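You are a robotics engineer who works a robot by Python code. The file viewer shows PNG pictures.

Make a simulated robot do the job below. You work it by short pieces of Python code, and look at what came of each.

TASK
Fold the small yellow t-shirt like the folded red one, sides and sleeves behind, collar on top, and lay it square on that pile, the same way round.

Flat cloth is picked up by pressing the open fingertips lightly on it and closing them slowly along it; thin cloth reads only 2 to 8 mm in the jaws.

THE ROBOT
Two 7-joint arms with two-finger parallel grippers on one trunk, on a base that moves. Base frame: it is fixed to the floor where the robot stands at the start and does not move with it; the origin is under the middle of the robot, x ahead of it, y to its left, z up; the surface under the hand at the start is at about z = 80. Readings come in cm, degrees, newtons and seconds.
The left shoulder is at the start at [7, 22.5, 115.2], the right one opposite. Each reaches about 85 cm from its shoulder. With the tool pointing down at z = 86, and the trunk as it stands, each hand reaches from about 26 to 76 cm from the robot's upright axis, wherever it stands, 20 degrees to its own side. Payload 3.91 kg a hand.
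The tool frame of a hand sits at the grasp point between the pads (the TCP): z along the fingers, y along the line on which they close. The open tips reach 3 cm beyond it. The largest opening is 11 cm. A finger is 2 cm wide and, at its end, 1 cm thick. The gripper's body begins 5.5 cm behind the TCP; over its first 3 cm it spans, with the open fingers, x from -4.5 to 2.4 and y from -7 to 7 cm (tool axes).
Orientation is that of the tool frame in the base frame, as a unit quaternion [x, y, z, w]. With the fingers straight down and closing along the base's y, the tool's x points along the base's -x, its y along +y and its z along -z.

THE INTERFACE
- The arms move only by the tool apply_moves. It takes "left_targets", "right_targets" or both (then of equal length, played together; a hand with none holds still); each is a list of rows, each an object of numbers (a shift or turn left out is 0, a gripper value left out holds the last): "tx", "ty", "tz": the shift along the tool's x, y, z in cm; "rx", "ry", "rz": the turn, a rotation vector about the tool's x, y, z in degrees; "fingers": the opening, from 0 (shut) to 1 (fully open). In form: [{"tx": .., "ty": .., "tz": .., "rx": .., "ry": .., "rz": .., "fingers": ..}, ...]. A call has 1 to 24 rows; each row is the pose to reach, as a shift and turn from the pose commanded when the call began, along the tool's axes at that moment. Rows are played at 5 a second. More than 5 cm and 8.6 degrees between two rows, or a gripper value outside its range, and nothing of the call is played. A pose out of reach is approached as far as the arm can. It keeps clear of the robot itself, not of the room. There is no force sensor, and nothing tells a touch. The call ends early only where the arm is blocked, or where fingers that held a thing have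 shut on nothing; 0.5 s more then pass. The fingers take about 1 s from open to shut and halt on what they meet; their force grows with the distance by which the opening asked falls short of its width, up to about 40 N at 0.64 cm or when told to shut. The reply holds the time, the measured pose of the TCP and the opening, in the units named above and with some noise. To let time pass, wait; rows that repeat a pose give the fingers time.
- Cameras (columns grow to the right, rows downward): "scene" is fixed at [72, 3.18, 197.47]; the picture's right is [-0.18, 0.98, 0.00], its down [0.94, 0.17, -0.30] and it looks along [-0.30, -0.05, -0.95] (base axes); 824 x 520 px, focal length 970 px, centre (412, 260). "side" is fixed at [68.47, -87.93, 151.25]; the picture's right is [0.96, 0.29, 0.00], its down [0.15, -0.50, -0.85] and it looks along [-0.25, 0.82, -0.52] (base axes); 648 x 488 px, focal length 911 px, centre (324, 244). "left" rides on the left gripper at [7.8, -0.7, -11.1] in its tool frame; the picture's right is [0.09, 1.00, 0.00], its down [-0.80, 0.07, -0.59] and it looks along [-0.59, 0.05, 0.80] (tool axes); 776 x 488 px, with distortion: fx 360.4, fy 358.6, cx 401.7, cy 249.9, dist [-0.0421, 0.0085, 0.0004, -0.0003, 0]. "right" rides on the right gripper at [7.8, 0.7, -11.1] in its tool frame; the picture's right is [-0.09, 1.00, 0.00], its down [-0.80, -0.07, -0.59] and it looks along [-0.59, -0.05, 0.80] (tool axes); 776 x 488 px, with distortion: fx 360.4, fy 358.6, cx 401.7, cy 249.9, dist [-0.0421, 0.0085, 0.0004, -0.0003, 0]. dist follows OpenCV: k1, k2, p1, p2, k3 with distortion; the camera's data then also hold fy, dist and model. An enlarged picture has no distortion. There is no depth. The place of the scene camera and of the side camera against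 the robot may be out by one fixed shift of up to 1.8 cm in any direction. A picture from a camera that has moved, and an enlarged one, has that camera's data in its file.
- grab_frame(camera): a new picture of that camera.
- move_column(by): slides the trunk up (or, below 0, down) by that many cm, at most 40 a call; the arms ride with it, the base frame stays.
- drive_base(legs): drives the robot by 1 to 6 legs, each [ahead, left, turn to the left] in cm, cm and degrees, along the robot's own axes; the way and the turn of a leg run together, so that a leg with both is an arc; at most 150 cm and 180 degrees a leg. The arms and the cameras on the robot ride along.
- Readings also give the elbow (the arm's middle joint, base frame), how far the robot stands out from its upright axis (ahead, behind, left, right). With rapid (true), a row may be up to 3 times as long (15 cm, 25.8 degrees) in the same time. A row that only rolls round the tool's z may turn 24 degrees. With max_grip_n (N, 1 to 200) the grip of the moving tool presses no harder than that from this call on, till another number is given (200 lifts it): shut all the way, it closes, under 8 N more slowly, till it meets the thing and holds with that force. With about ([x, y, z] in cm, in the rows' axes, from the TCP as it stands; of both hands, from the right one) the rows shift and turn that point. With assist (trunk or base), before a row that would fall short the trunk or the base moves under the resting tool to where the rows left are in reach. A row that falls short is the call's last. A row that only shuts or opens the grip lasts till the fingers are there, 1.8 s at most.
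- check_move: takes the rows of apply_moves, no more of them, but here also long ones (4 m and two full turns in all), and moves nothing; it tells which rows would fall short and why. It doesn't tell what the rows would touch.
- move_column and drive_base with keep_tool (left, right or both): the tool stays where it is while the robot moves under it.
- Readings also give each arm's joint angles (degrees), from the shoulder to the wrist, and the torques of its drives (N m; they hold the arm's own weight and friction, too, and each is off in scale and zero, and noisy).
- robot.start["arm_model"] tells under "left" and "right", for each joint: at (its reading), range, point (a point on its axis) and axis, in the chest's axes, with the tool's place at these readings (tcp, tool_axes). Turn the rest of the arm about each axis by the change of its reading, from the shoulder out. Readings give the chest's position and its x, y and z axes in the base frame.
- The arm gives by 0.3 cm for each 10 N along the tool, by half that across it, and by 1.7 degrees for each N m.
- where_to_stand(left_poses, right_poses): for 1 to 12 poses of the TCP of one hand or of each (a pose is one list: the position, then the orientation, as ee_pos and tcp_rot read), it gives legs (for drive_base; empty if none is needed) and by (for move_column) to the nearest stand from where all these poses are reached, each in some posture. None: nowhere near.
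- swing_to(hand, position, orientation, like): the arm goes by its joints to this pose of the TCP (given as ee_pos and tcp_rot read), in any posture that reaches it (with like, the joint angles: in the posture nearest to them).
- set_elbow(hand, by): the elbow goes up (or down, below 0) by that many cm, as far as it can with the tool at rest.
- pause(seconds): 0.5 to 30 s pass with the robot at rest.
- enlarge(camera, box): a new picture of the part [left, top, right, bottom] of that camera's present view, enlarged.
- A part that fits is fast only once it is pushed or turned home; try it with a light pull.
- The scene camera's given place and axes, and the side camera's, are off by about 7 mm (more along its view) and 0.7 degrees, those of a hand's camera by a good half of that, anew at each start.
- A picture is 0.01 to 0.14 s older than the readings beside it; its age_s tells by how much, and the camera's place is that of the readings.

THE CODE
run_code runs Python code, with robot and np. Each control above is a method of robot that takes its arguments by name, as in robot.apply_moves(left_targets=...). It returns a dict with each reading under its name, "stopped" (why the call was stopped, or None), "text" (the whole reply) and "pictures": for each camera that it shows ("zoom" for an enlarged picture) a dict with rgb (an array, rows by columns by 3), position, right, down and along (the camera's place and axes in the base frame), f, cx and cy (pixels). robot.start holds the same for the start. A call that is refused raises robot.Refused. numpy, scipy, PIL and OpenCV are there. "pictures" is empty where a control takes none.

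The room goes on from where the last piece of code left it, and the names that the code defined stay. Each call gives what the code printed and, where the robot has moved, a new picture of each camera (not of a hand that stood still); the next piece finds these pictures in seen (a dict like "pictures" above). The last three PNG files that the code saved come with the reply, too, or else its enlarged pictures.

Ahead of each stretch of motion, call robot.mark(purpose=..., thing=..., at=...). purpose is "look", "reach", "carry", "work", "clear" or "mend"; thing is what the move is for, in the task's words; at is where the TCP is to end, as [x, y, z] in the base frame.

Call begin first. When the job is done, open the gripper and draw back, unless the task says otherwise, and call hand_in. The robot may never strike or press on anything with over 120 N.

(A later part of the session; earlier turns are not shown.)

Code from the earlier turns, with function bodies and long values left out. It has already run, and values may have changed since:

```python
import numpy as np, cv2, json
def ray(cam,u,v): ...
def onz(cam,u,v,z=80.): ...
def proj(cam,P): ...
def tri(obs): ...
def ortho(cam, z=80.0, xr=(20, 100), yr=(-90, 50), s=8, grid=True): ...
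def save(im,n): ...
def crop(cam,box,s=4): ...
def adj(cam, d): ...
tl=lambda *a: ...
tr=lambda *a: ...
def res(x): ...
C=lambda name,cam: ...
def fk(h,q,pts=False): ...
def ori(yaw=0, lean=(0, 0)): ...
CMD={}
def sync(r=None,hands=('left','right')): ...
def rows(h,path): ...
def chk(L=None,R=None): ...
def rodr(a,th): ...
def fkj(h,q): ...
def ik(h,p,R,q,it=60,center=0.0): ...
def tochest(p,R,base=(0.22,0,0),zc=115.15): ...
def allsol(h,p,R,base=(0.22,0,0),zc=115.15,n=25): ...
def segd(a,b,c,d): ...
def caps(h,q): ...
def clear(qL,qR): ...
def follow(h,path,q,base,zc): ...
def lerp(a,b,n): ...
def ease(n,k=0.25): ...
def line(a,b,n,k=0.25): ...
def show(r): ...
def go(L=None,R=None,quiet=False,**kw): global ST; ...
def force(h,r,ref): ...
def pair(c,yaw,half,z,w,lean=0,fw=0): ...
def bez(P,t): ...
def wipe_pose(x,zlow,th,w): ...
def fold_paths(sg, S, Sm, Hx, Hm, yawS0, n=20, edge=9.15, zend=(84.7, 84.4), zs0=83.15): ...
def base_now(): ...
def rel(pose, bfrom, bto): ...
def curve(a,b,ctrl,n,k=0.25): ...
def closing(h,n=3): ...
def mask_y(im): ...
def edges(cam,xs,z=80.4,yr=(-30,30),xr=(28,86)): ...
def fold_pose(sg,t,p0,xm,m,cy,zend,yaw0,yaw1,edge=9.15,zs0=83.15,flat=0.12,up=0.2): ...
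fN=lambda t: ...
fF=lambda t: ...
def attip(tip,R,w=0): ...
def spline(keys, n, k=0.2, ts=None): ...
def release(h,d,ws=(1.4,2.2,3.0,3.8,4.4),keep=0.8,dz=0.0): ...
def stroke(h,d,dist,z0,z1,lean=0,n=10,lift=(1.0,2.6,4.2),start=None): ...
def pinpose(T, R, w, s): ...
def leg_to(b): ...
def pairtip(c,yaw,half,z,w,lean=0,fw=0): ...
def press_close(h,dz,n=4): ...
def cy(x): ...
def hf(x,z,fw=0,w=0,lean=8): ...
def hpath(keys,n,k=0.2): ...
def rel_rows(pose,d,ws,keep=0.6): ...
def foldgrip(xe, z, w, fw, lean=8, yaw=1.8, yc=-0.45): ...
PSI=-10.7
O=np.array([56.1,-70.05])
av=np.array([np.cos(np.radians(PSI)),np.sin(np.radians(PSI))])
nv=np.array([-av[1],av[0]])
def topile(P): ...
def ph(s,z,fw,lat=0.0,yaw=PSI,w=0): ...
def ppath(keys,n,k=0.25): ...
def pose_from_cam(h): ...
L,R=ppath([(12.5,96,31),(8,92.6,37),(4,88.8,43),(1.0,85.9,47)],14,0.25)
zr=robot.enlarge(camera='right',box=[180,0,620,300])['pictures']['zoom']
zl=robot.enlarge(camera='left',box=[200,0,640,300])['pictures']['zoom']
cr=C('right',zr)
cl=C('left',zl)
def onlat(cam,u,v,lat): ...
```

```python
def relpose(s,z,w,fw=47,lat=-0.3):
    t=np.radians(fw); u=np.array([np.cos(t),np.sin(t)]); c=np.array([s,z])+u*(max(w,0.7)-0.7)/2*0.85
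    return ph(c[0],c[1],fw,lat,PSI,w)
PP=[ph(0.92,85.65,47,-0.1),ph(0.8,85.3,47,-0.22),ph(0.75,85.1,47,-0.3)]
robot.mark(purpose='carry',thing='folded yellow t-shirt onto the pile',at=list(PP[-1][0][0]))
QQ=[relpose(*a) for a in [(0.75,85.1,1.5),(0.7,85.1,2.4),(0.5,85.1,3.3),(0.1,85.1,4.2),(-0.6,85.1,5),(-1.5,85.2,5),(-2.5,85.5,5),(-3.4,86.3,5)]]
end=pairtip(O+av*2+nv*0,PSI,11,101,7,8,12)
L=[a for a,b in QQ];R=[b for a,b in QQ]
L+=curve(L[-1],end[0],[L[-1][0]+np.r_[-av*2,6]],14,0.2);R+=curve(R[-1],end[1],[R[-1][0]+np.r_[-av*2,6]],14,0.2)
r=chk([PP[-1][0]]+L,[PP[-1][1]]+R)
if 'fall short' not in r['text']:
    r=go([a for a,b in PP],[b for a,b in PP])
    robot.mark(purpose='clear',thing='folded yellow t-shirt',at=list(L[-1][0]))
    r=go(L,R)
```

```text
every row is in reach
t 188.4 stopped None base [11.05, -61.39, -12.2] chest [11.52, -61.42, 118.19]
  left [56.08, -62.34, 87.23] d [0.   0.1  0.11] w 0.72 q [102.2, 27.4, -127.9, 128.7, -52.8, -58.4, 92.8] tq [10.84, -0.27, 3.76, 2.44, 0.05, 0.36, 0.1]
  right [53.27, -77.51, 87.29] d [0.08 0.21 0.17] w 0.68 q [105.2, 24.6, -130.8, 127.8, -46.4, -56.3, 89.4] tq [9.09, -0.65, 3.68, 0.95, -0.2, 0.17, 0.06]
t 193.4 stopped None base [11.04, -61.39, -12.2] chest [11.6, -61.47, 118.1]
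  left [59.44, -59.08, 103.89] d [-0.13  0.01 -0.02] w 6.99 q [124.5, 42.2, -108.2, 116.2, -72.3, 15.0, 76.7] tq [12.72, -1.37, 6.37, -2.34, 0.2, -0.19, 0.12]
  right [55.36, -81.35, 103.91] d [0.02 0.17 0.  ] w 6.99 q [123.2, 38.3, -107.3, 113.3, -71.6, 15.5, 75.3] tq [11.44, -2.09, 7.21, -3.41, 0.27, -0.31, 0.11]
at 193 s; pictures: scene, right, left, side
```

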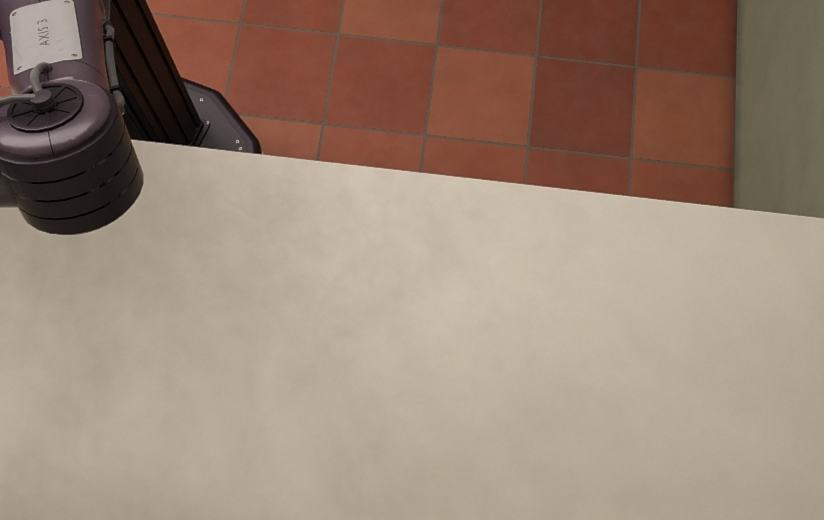

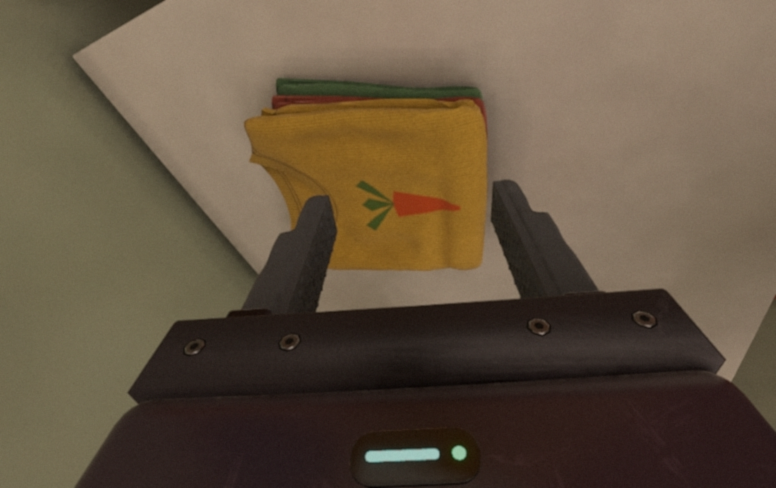

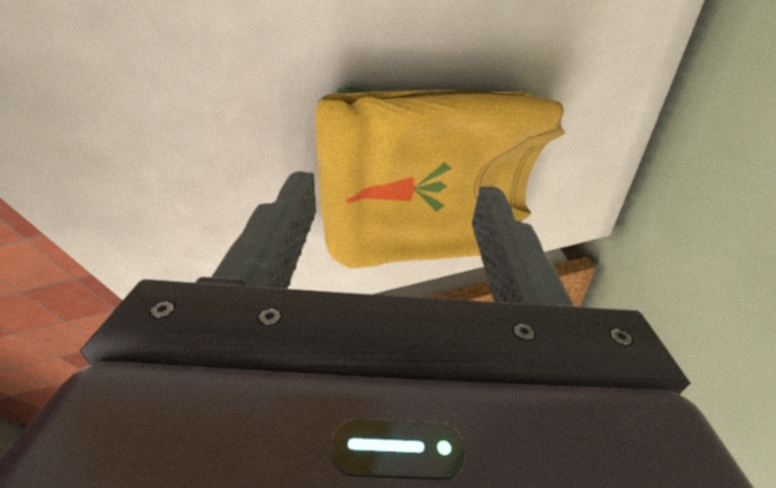

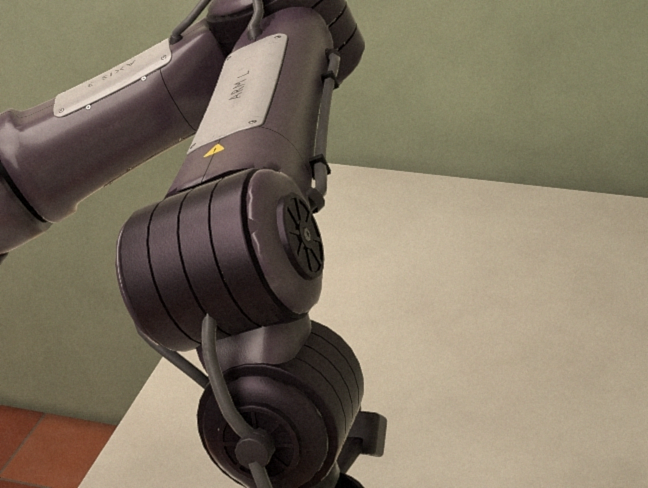

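```python
P22=dict(seen)
zr=robot.enlarge(camera='right',box=[220,55,520,290])['pictures']['zoom'];zl=robot.enlarge(camera='left',box=[290,60,590,290])['pictures']['zoom']
```

```text
at 193 s; pictures: 225_zoom.png, 226_zoom.png
```

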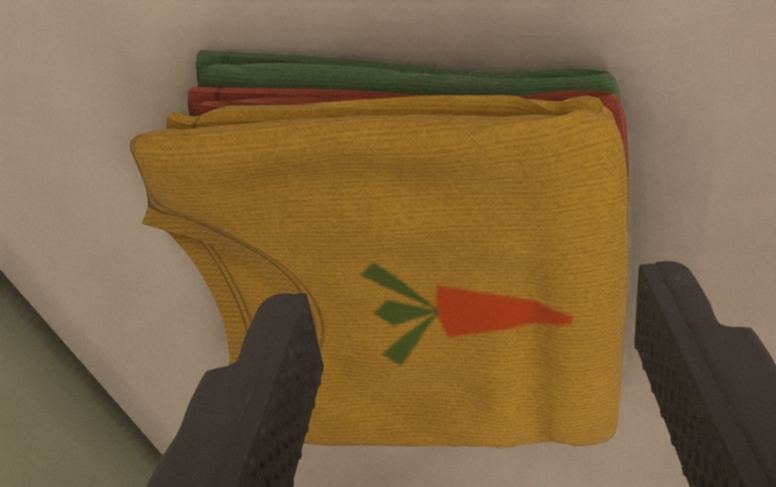

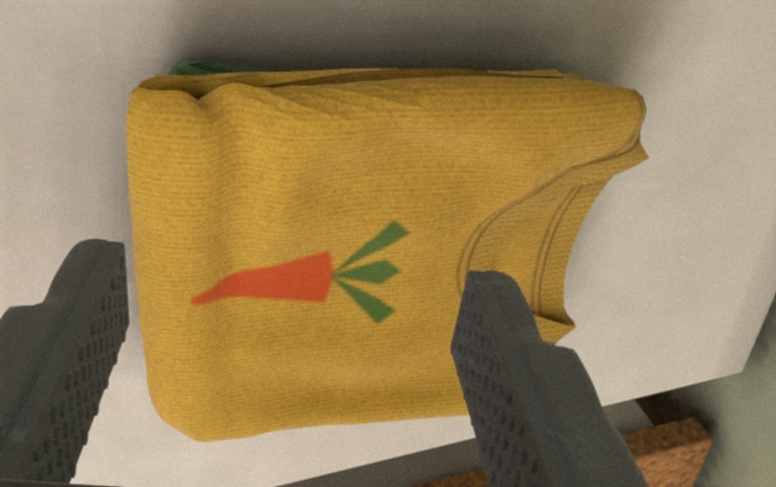

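```python
cr=C('right',zr);cl=C('left',zl)
for k,o in {'carrot tip':[(cr,572,320),(cl,192,301)],'carrot top':[(cr,438,313),(cl,333,276)],'leaf mid':[(cr,374,312),(cl,400,270)],'tipR':[(cr,142,223),(cl,576,326)],'nearR':[(cr,607,115),(cl,190,437)],'nearL':[(cr,610,440),(cl,130,100)]}.items():
    P,e=tri(o); print(k,topile(P),np.round(e,2))
for z in (85.5,86.3): print(z,'shR',topile(onz(cr,131,143,z)),'shL',topile(onz(cl,642,96,z)),'tipL',topile(onz(cl,649,157,z)))
print('hem',topile(onz(cr,168,114,84.3)),topile(onz(cl,575,75,84)))
print('red',topile(onz(cr,189,90,82)),topile(onz(cr,618,95,82.7)),'green',topile(onz(cr,198,52,80.4)),topile(onz(cr,612,73,81)))
red=np.array([(57.9,-61.6),(76.0,-64.7),(77.8,-68.95),(75.95,-78.67),(72.8,-82.1),(54.3,-78.5)])
ims=[]
for c in (cr,cl):
    im=ortho(c,85.6,xr=(48,84),yr=(-90,-54),s=18)
    cv2.polylines(im,[np.stack([(-54-red[:,1])*18,(84-red[:,0])*18],1).astype(np.int32)],True,(255,0,0),1); ims.append(im)
save(np.hstack(ims),'a.png')
```

```text
carrot tip [ 1.01  0.18 86.65] [0.08 0.08]
carrot top [ 7.6   0.72 85.82] [0.09 0.09]
leaf mid [10.92  0.87 85.72] [0.05 0.05]
tipR [22.4  -3.68 85.09] [0.04 0.04]
nearR [ 0.37 -9.11 86.34] [0.65 0.65]
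nearL [-1.07  8.8  85.91] [0. 0.]
85.5 shR [20.71 -8.01 85.5 ] shL [20.12  9.29 85.5 ] tipL [21.81  6.54 85.5 ]
86.3 shR [20.08 -8.38 86.3 ] shL [19.5   9.61 86.3 ] tipL [21.14  6.95 86.3 ]
hem [19.14 -8.78 84.3 ] [17.61  9.49 84.  ]
red [19.18 -8.94 82.  ] [-0.55 -8.41 82.7 ] green [ 19.05 -10.08  80.4 ] [-0.22 -8.66 81.  ]
at 193 s; pictures: a.png
```

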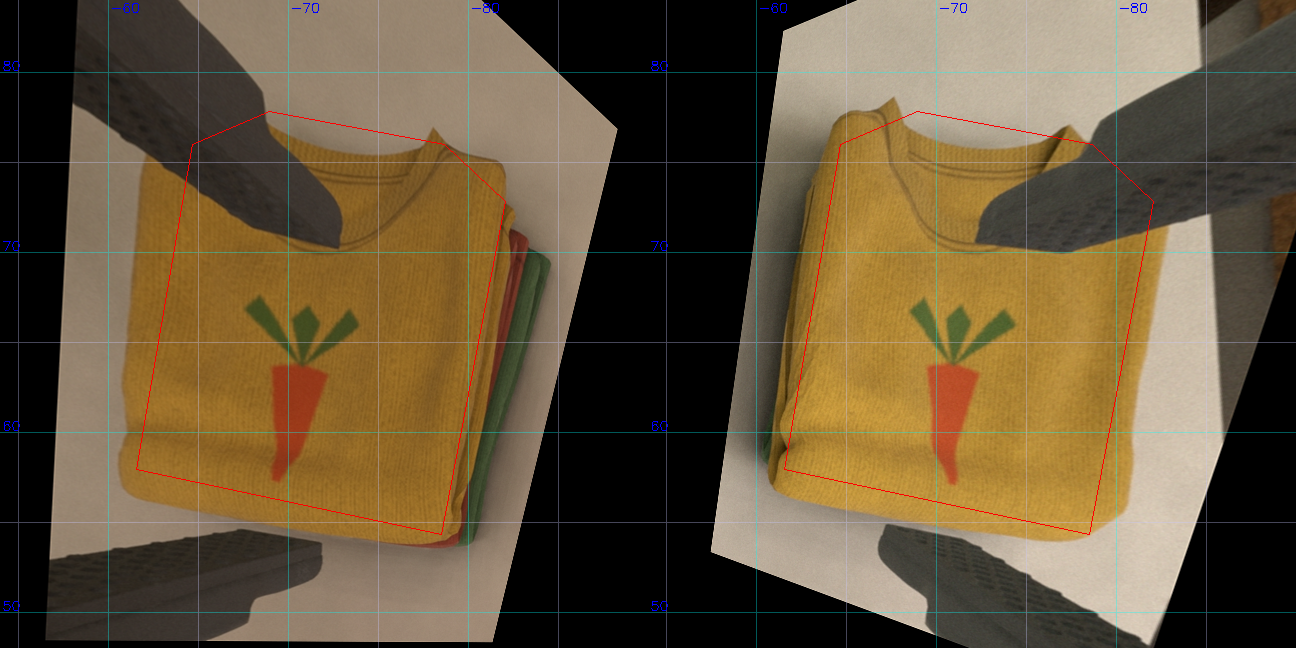

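```python
a,b=pairtip(O-av*8,PSI,14,105,11,8,12)
L=line(CMD['left'],a,9);R=line(CMD['right'],b,9)
r=chk(L,R)
if 'fall short' not in r['text']:
    robot.mark(purpose='clear',thing='folded yellow t-shirt on the pile',at=list(a[0]))
    r=go(L,R)
zr=robot.enlarge(camera='right',box=[150,60,450,290])['pictures']['zoom'];zl=robot.enlarge(camera='left',box=[360,60,660,290])['pictures']['zoom']
```

```text
every row is in reach
t 195.8 stopped None base [11.05, -61.39, -12.2] chest [11.5, -61.44, 118.22]
  left [50.2, -54.26, 107.84] d [-0.1   0.03 -0.07] w 10.91 q [143.0, 53.7, -110.6, 136.8, -73.2, 26.3, 86.8] tq [9.32, -3.44, 4.98, -4.24, 0.03, -0.05, 0.05]
  right [44.98, -82.38, 107.92] d [0.03 0.23 0.01] w 10.91 q [139.9, 50.3, -108.3, 134.4, -72.6, 25.6, 85.6] tq [7.7, -3.66, 6.11, -5.56, 0.07, -0.18, 0.0]
at 196 s; pictures: scene, right, left, side, 229_zoom.png, 230_zoom.png
```

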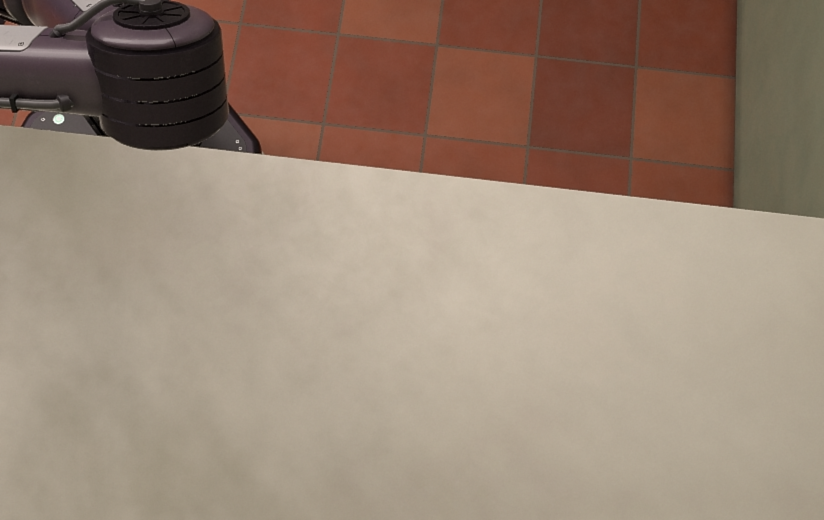

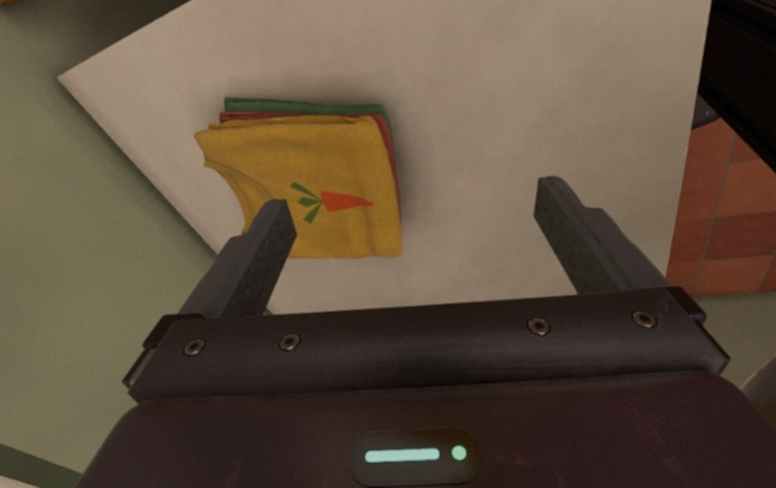

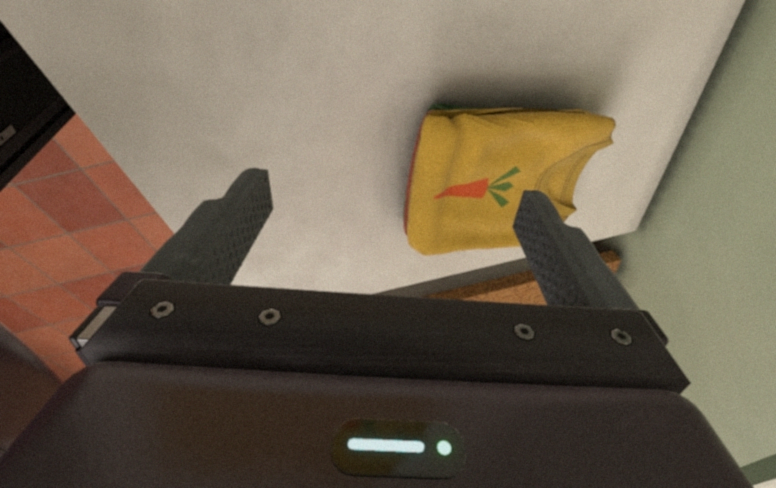

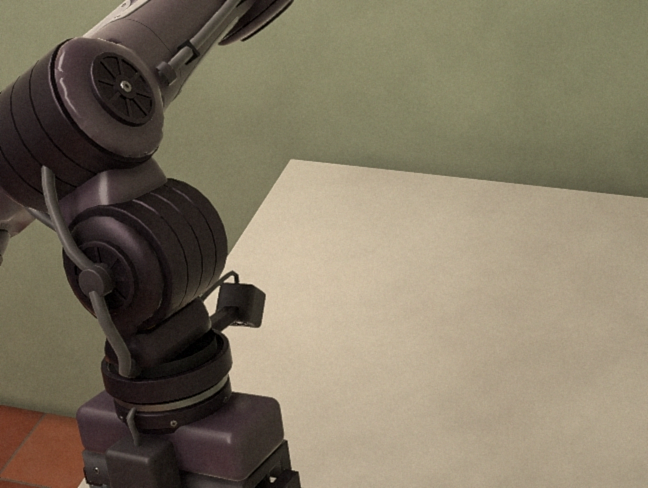

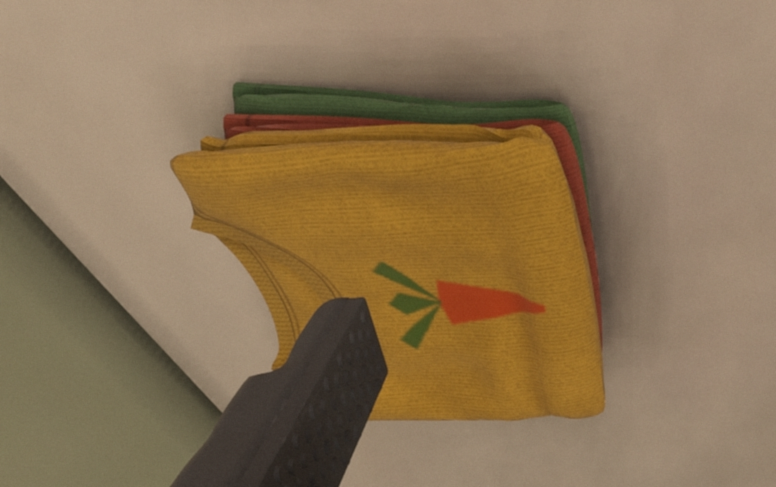

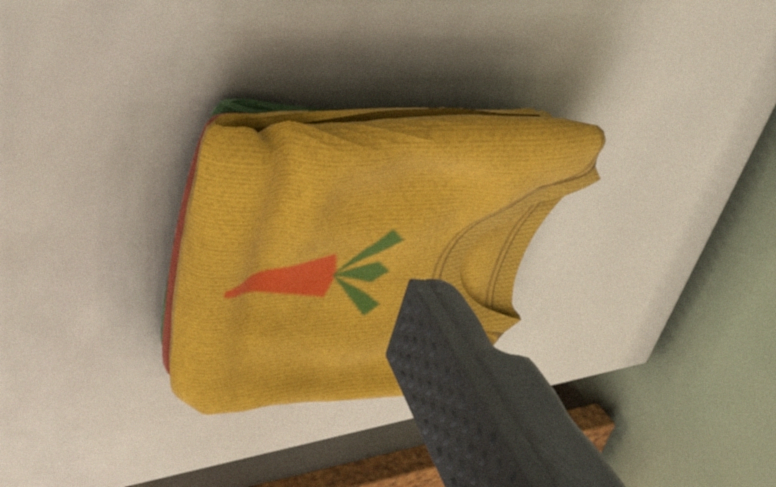

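Request:
hand_in()

```text
Handed in.
```

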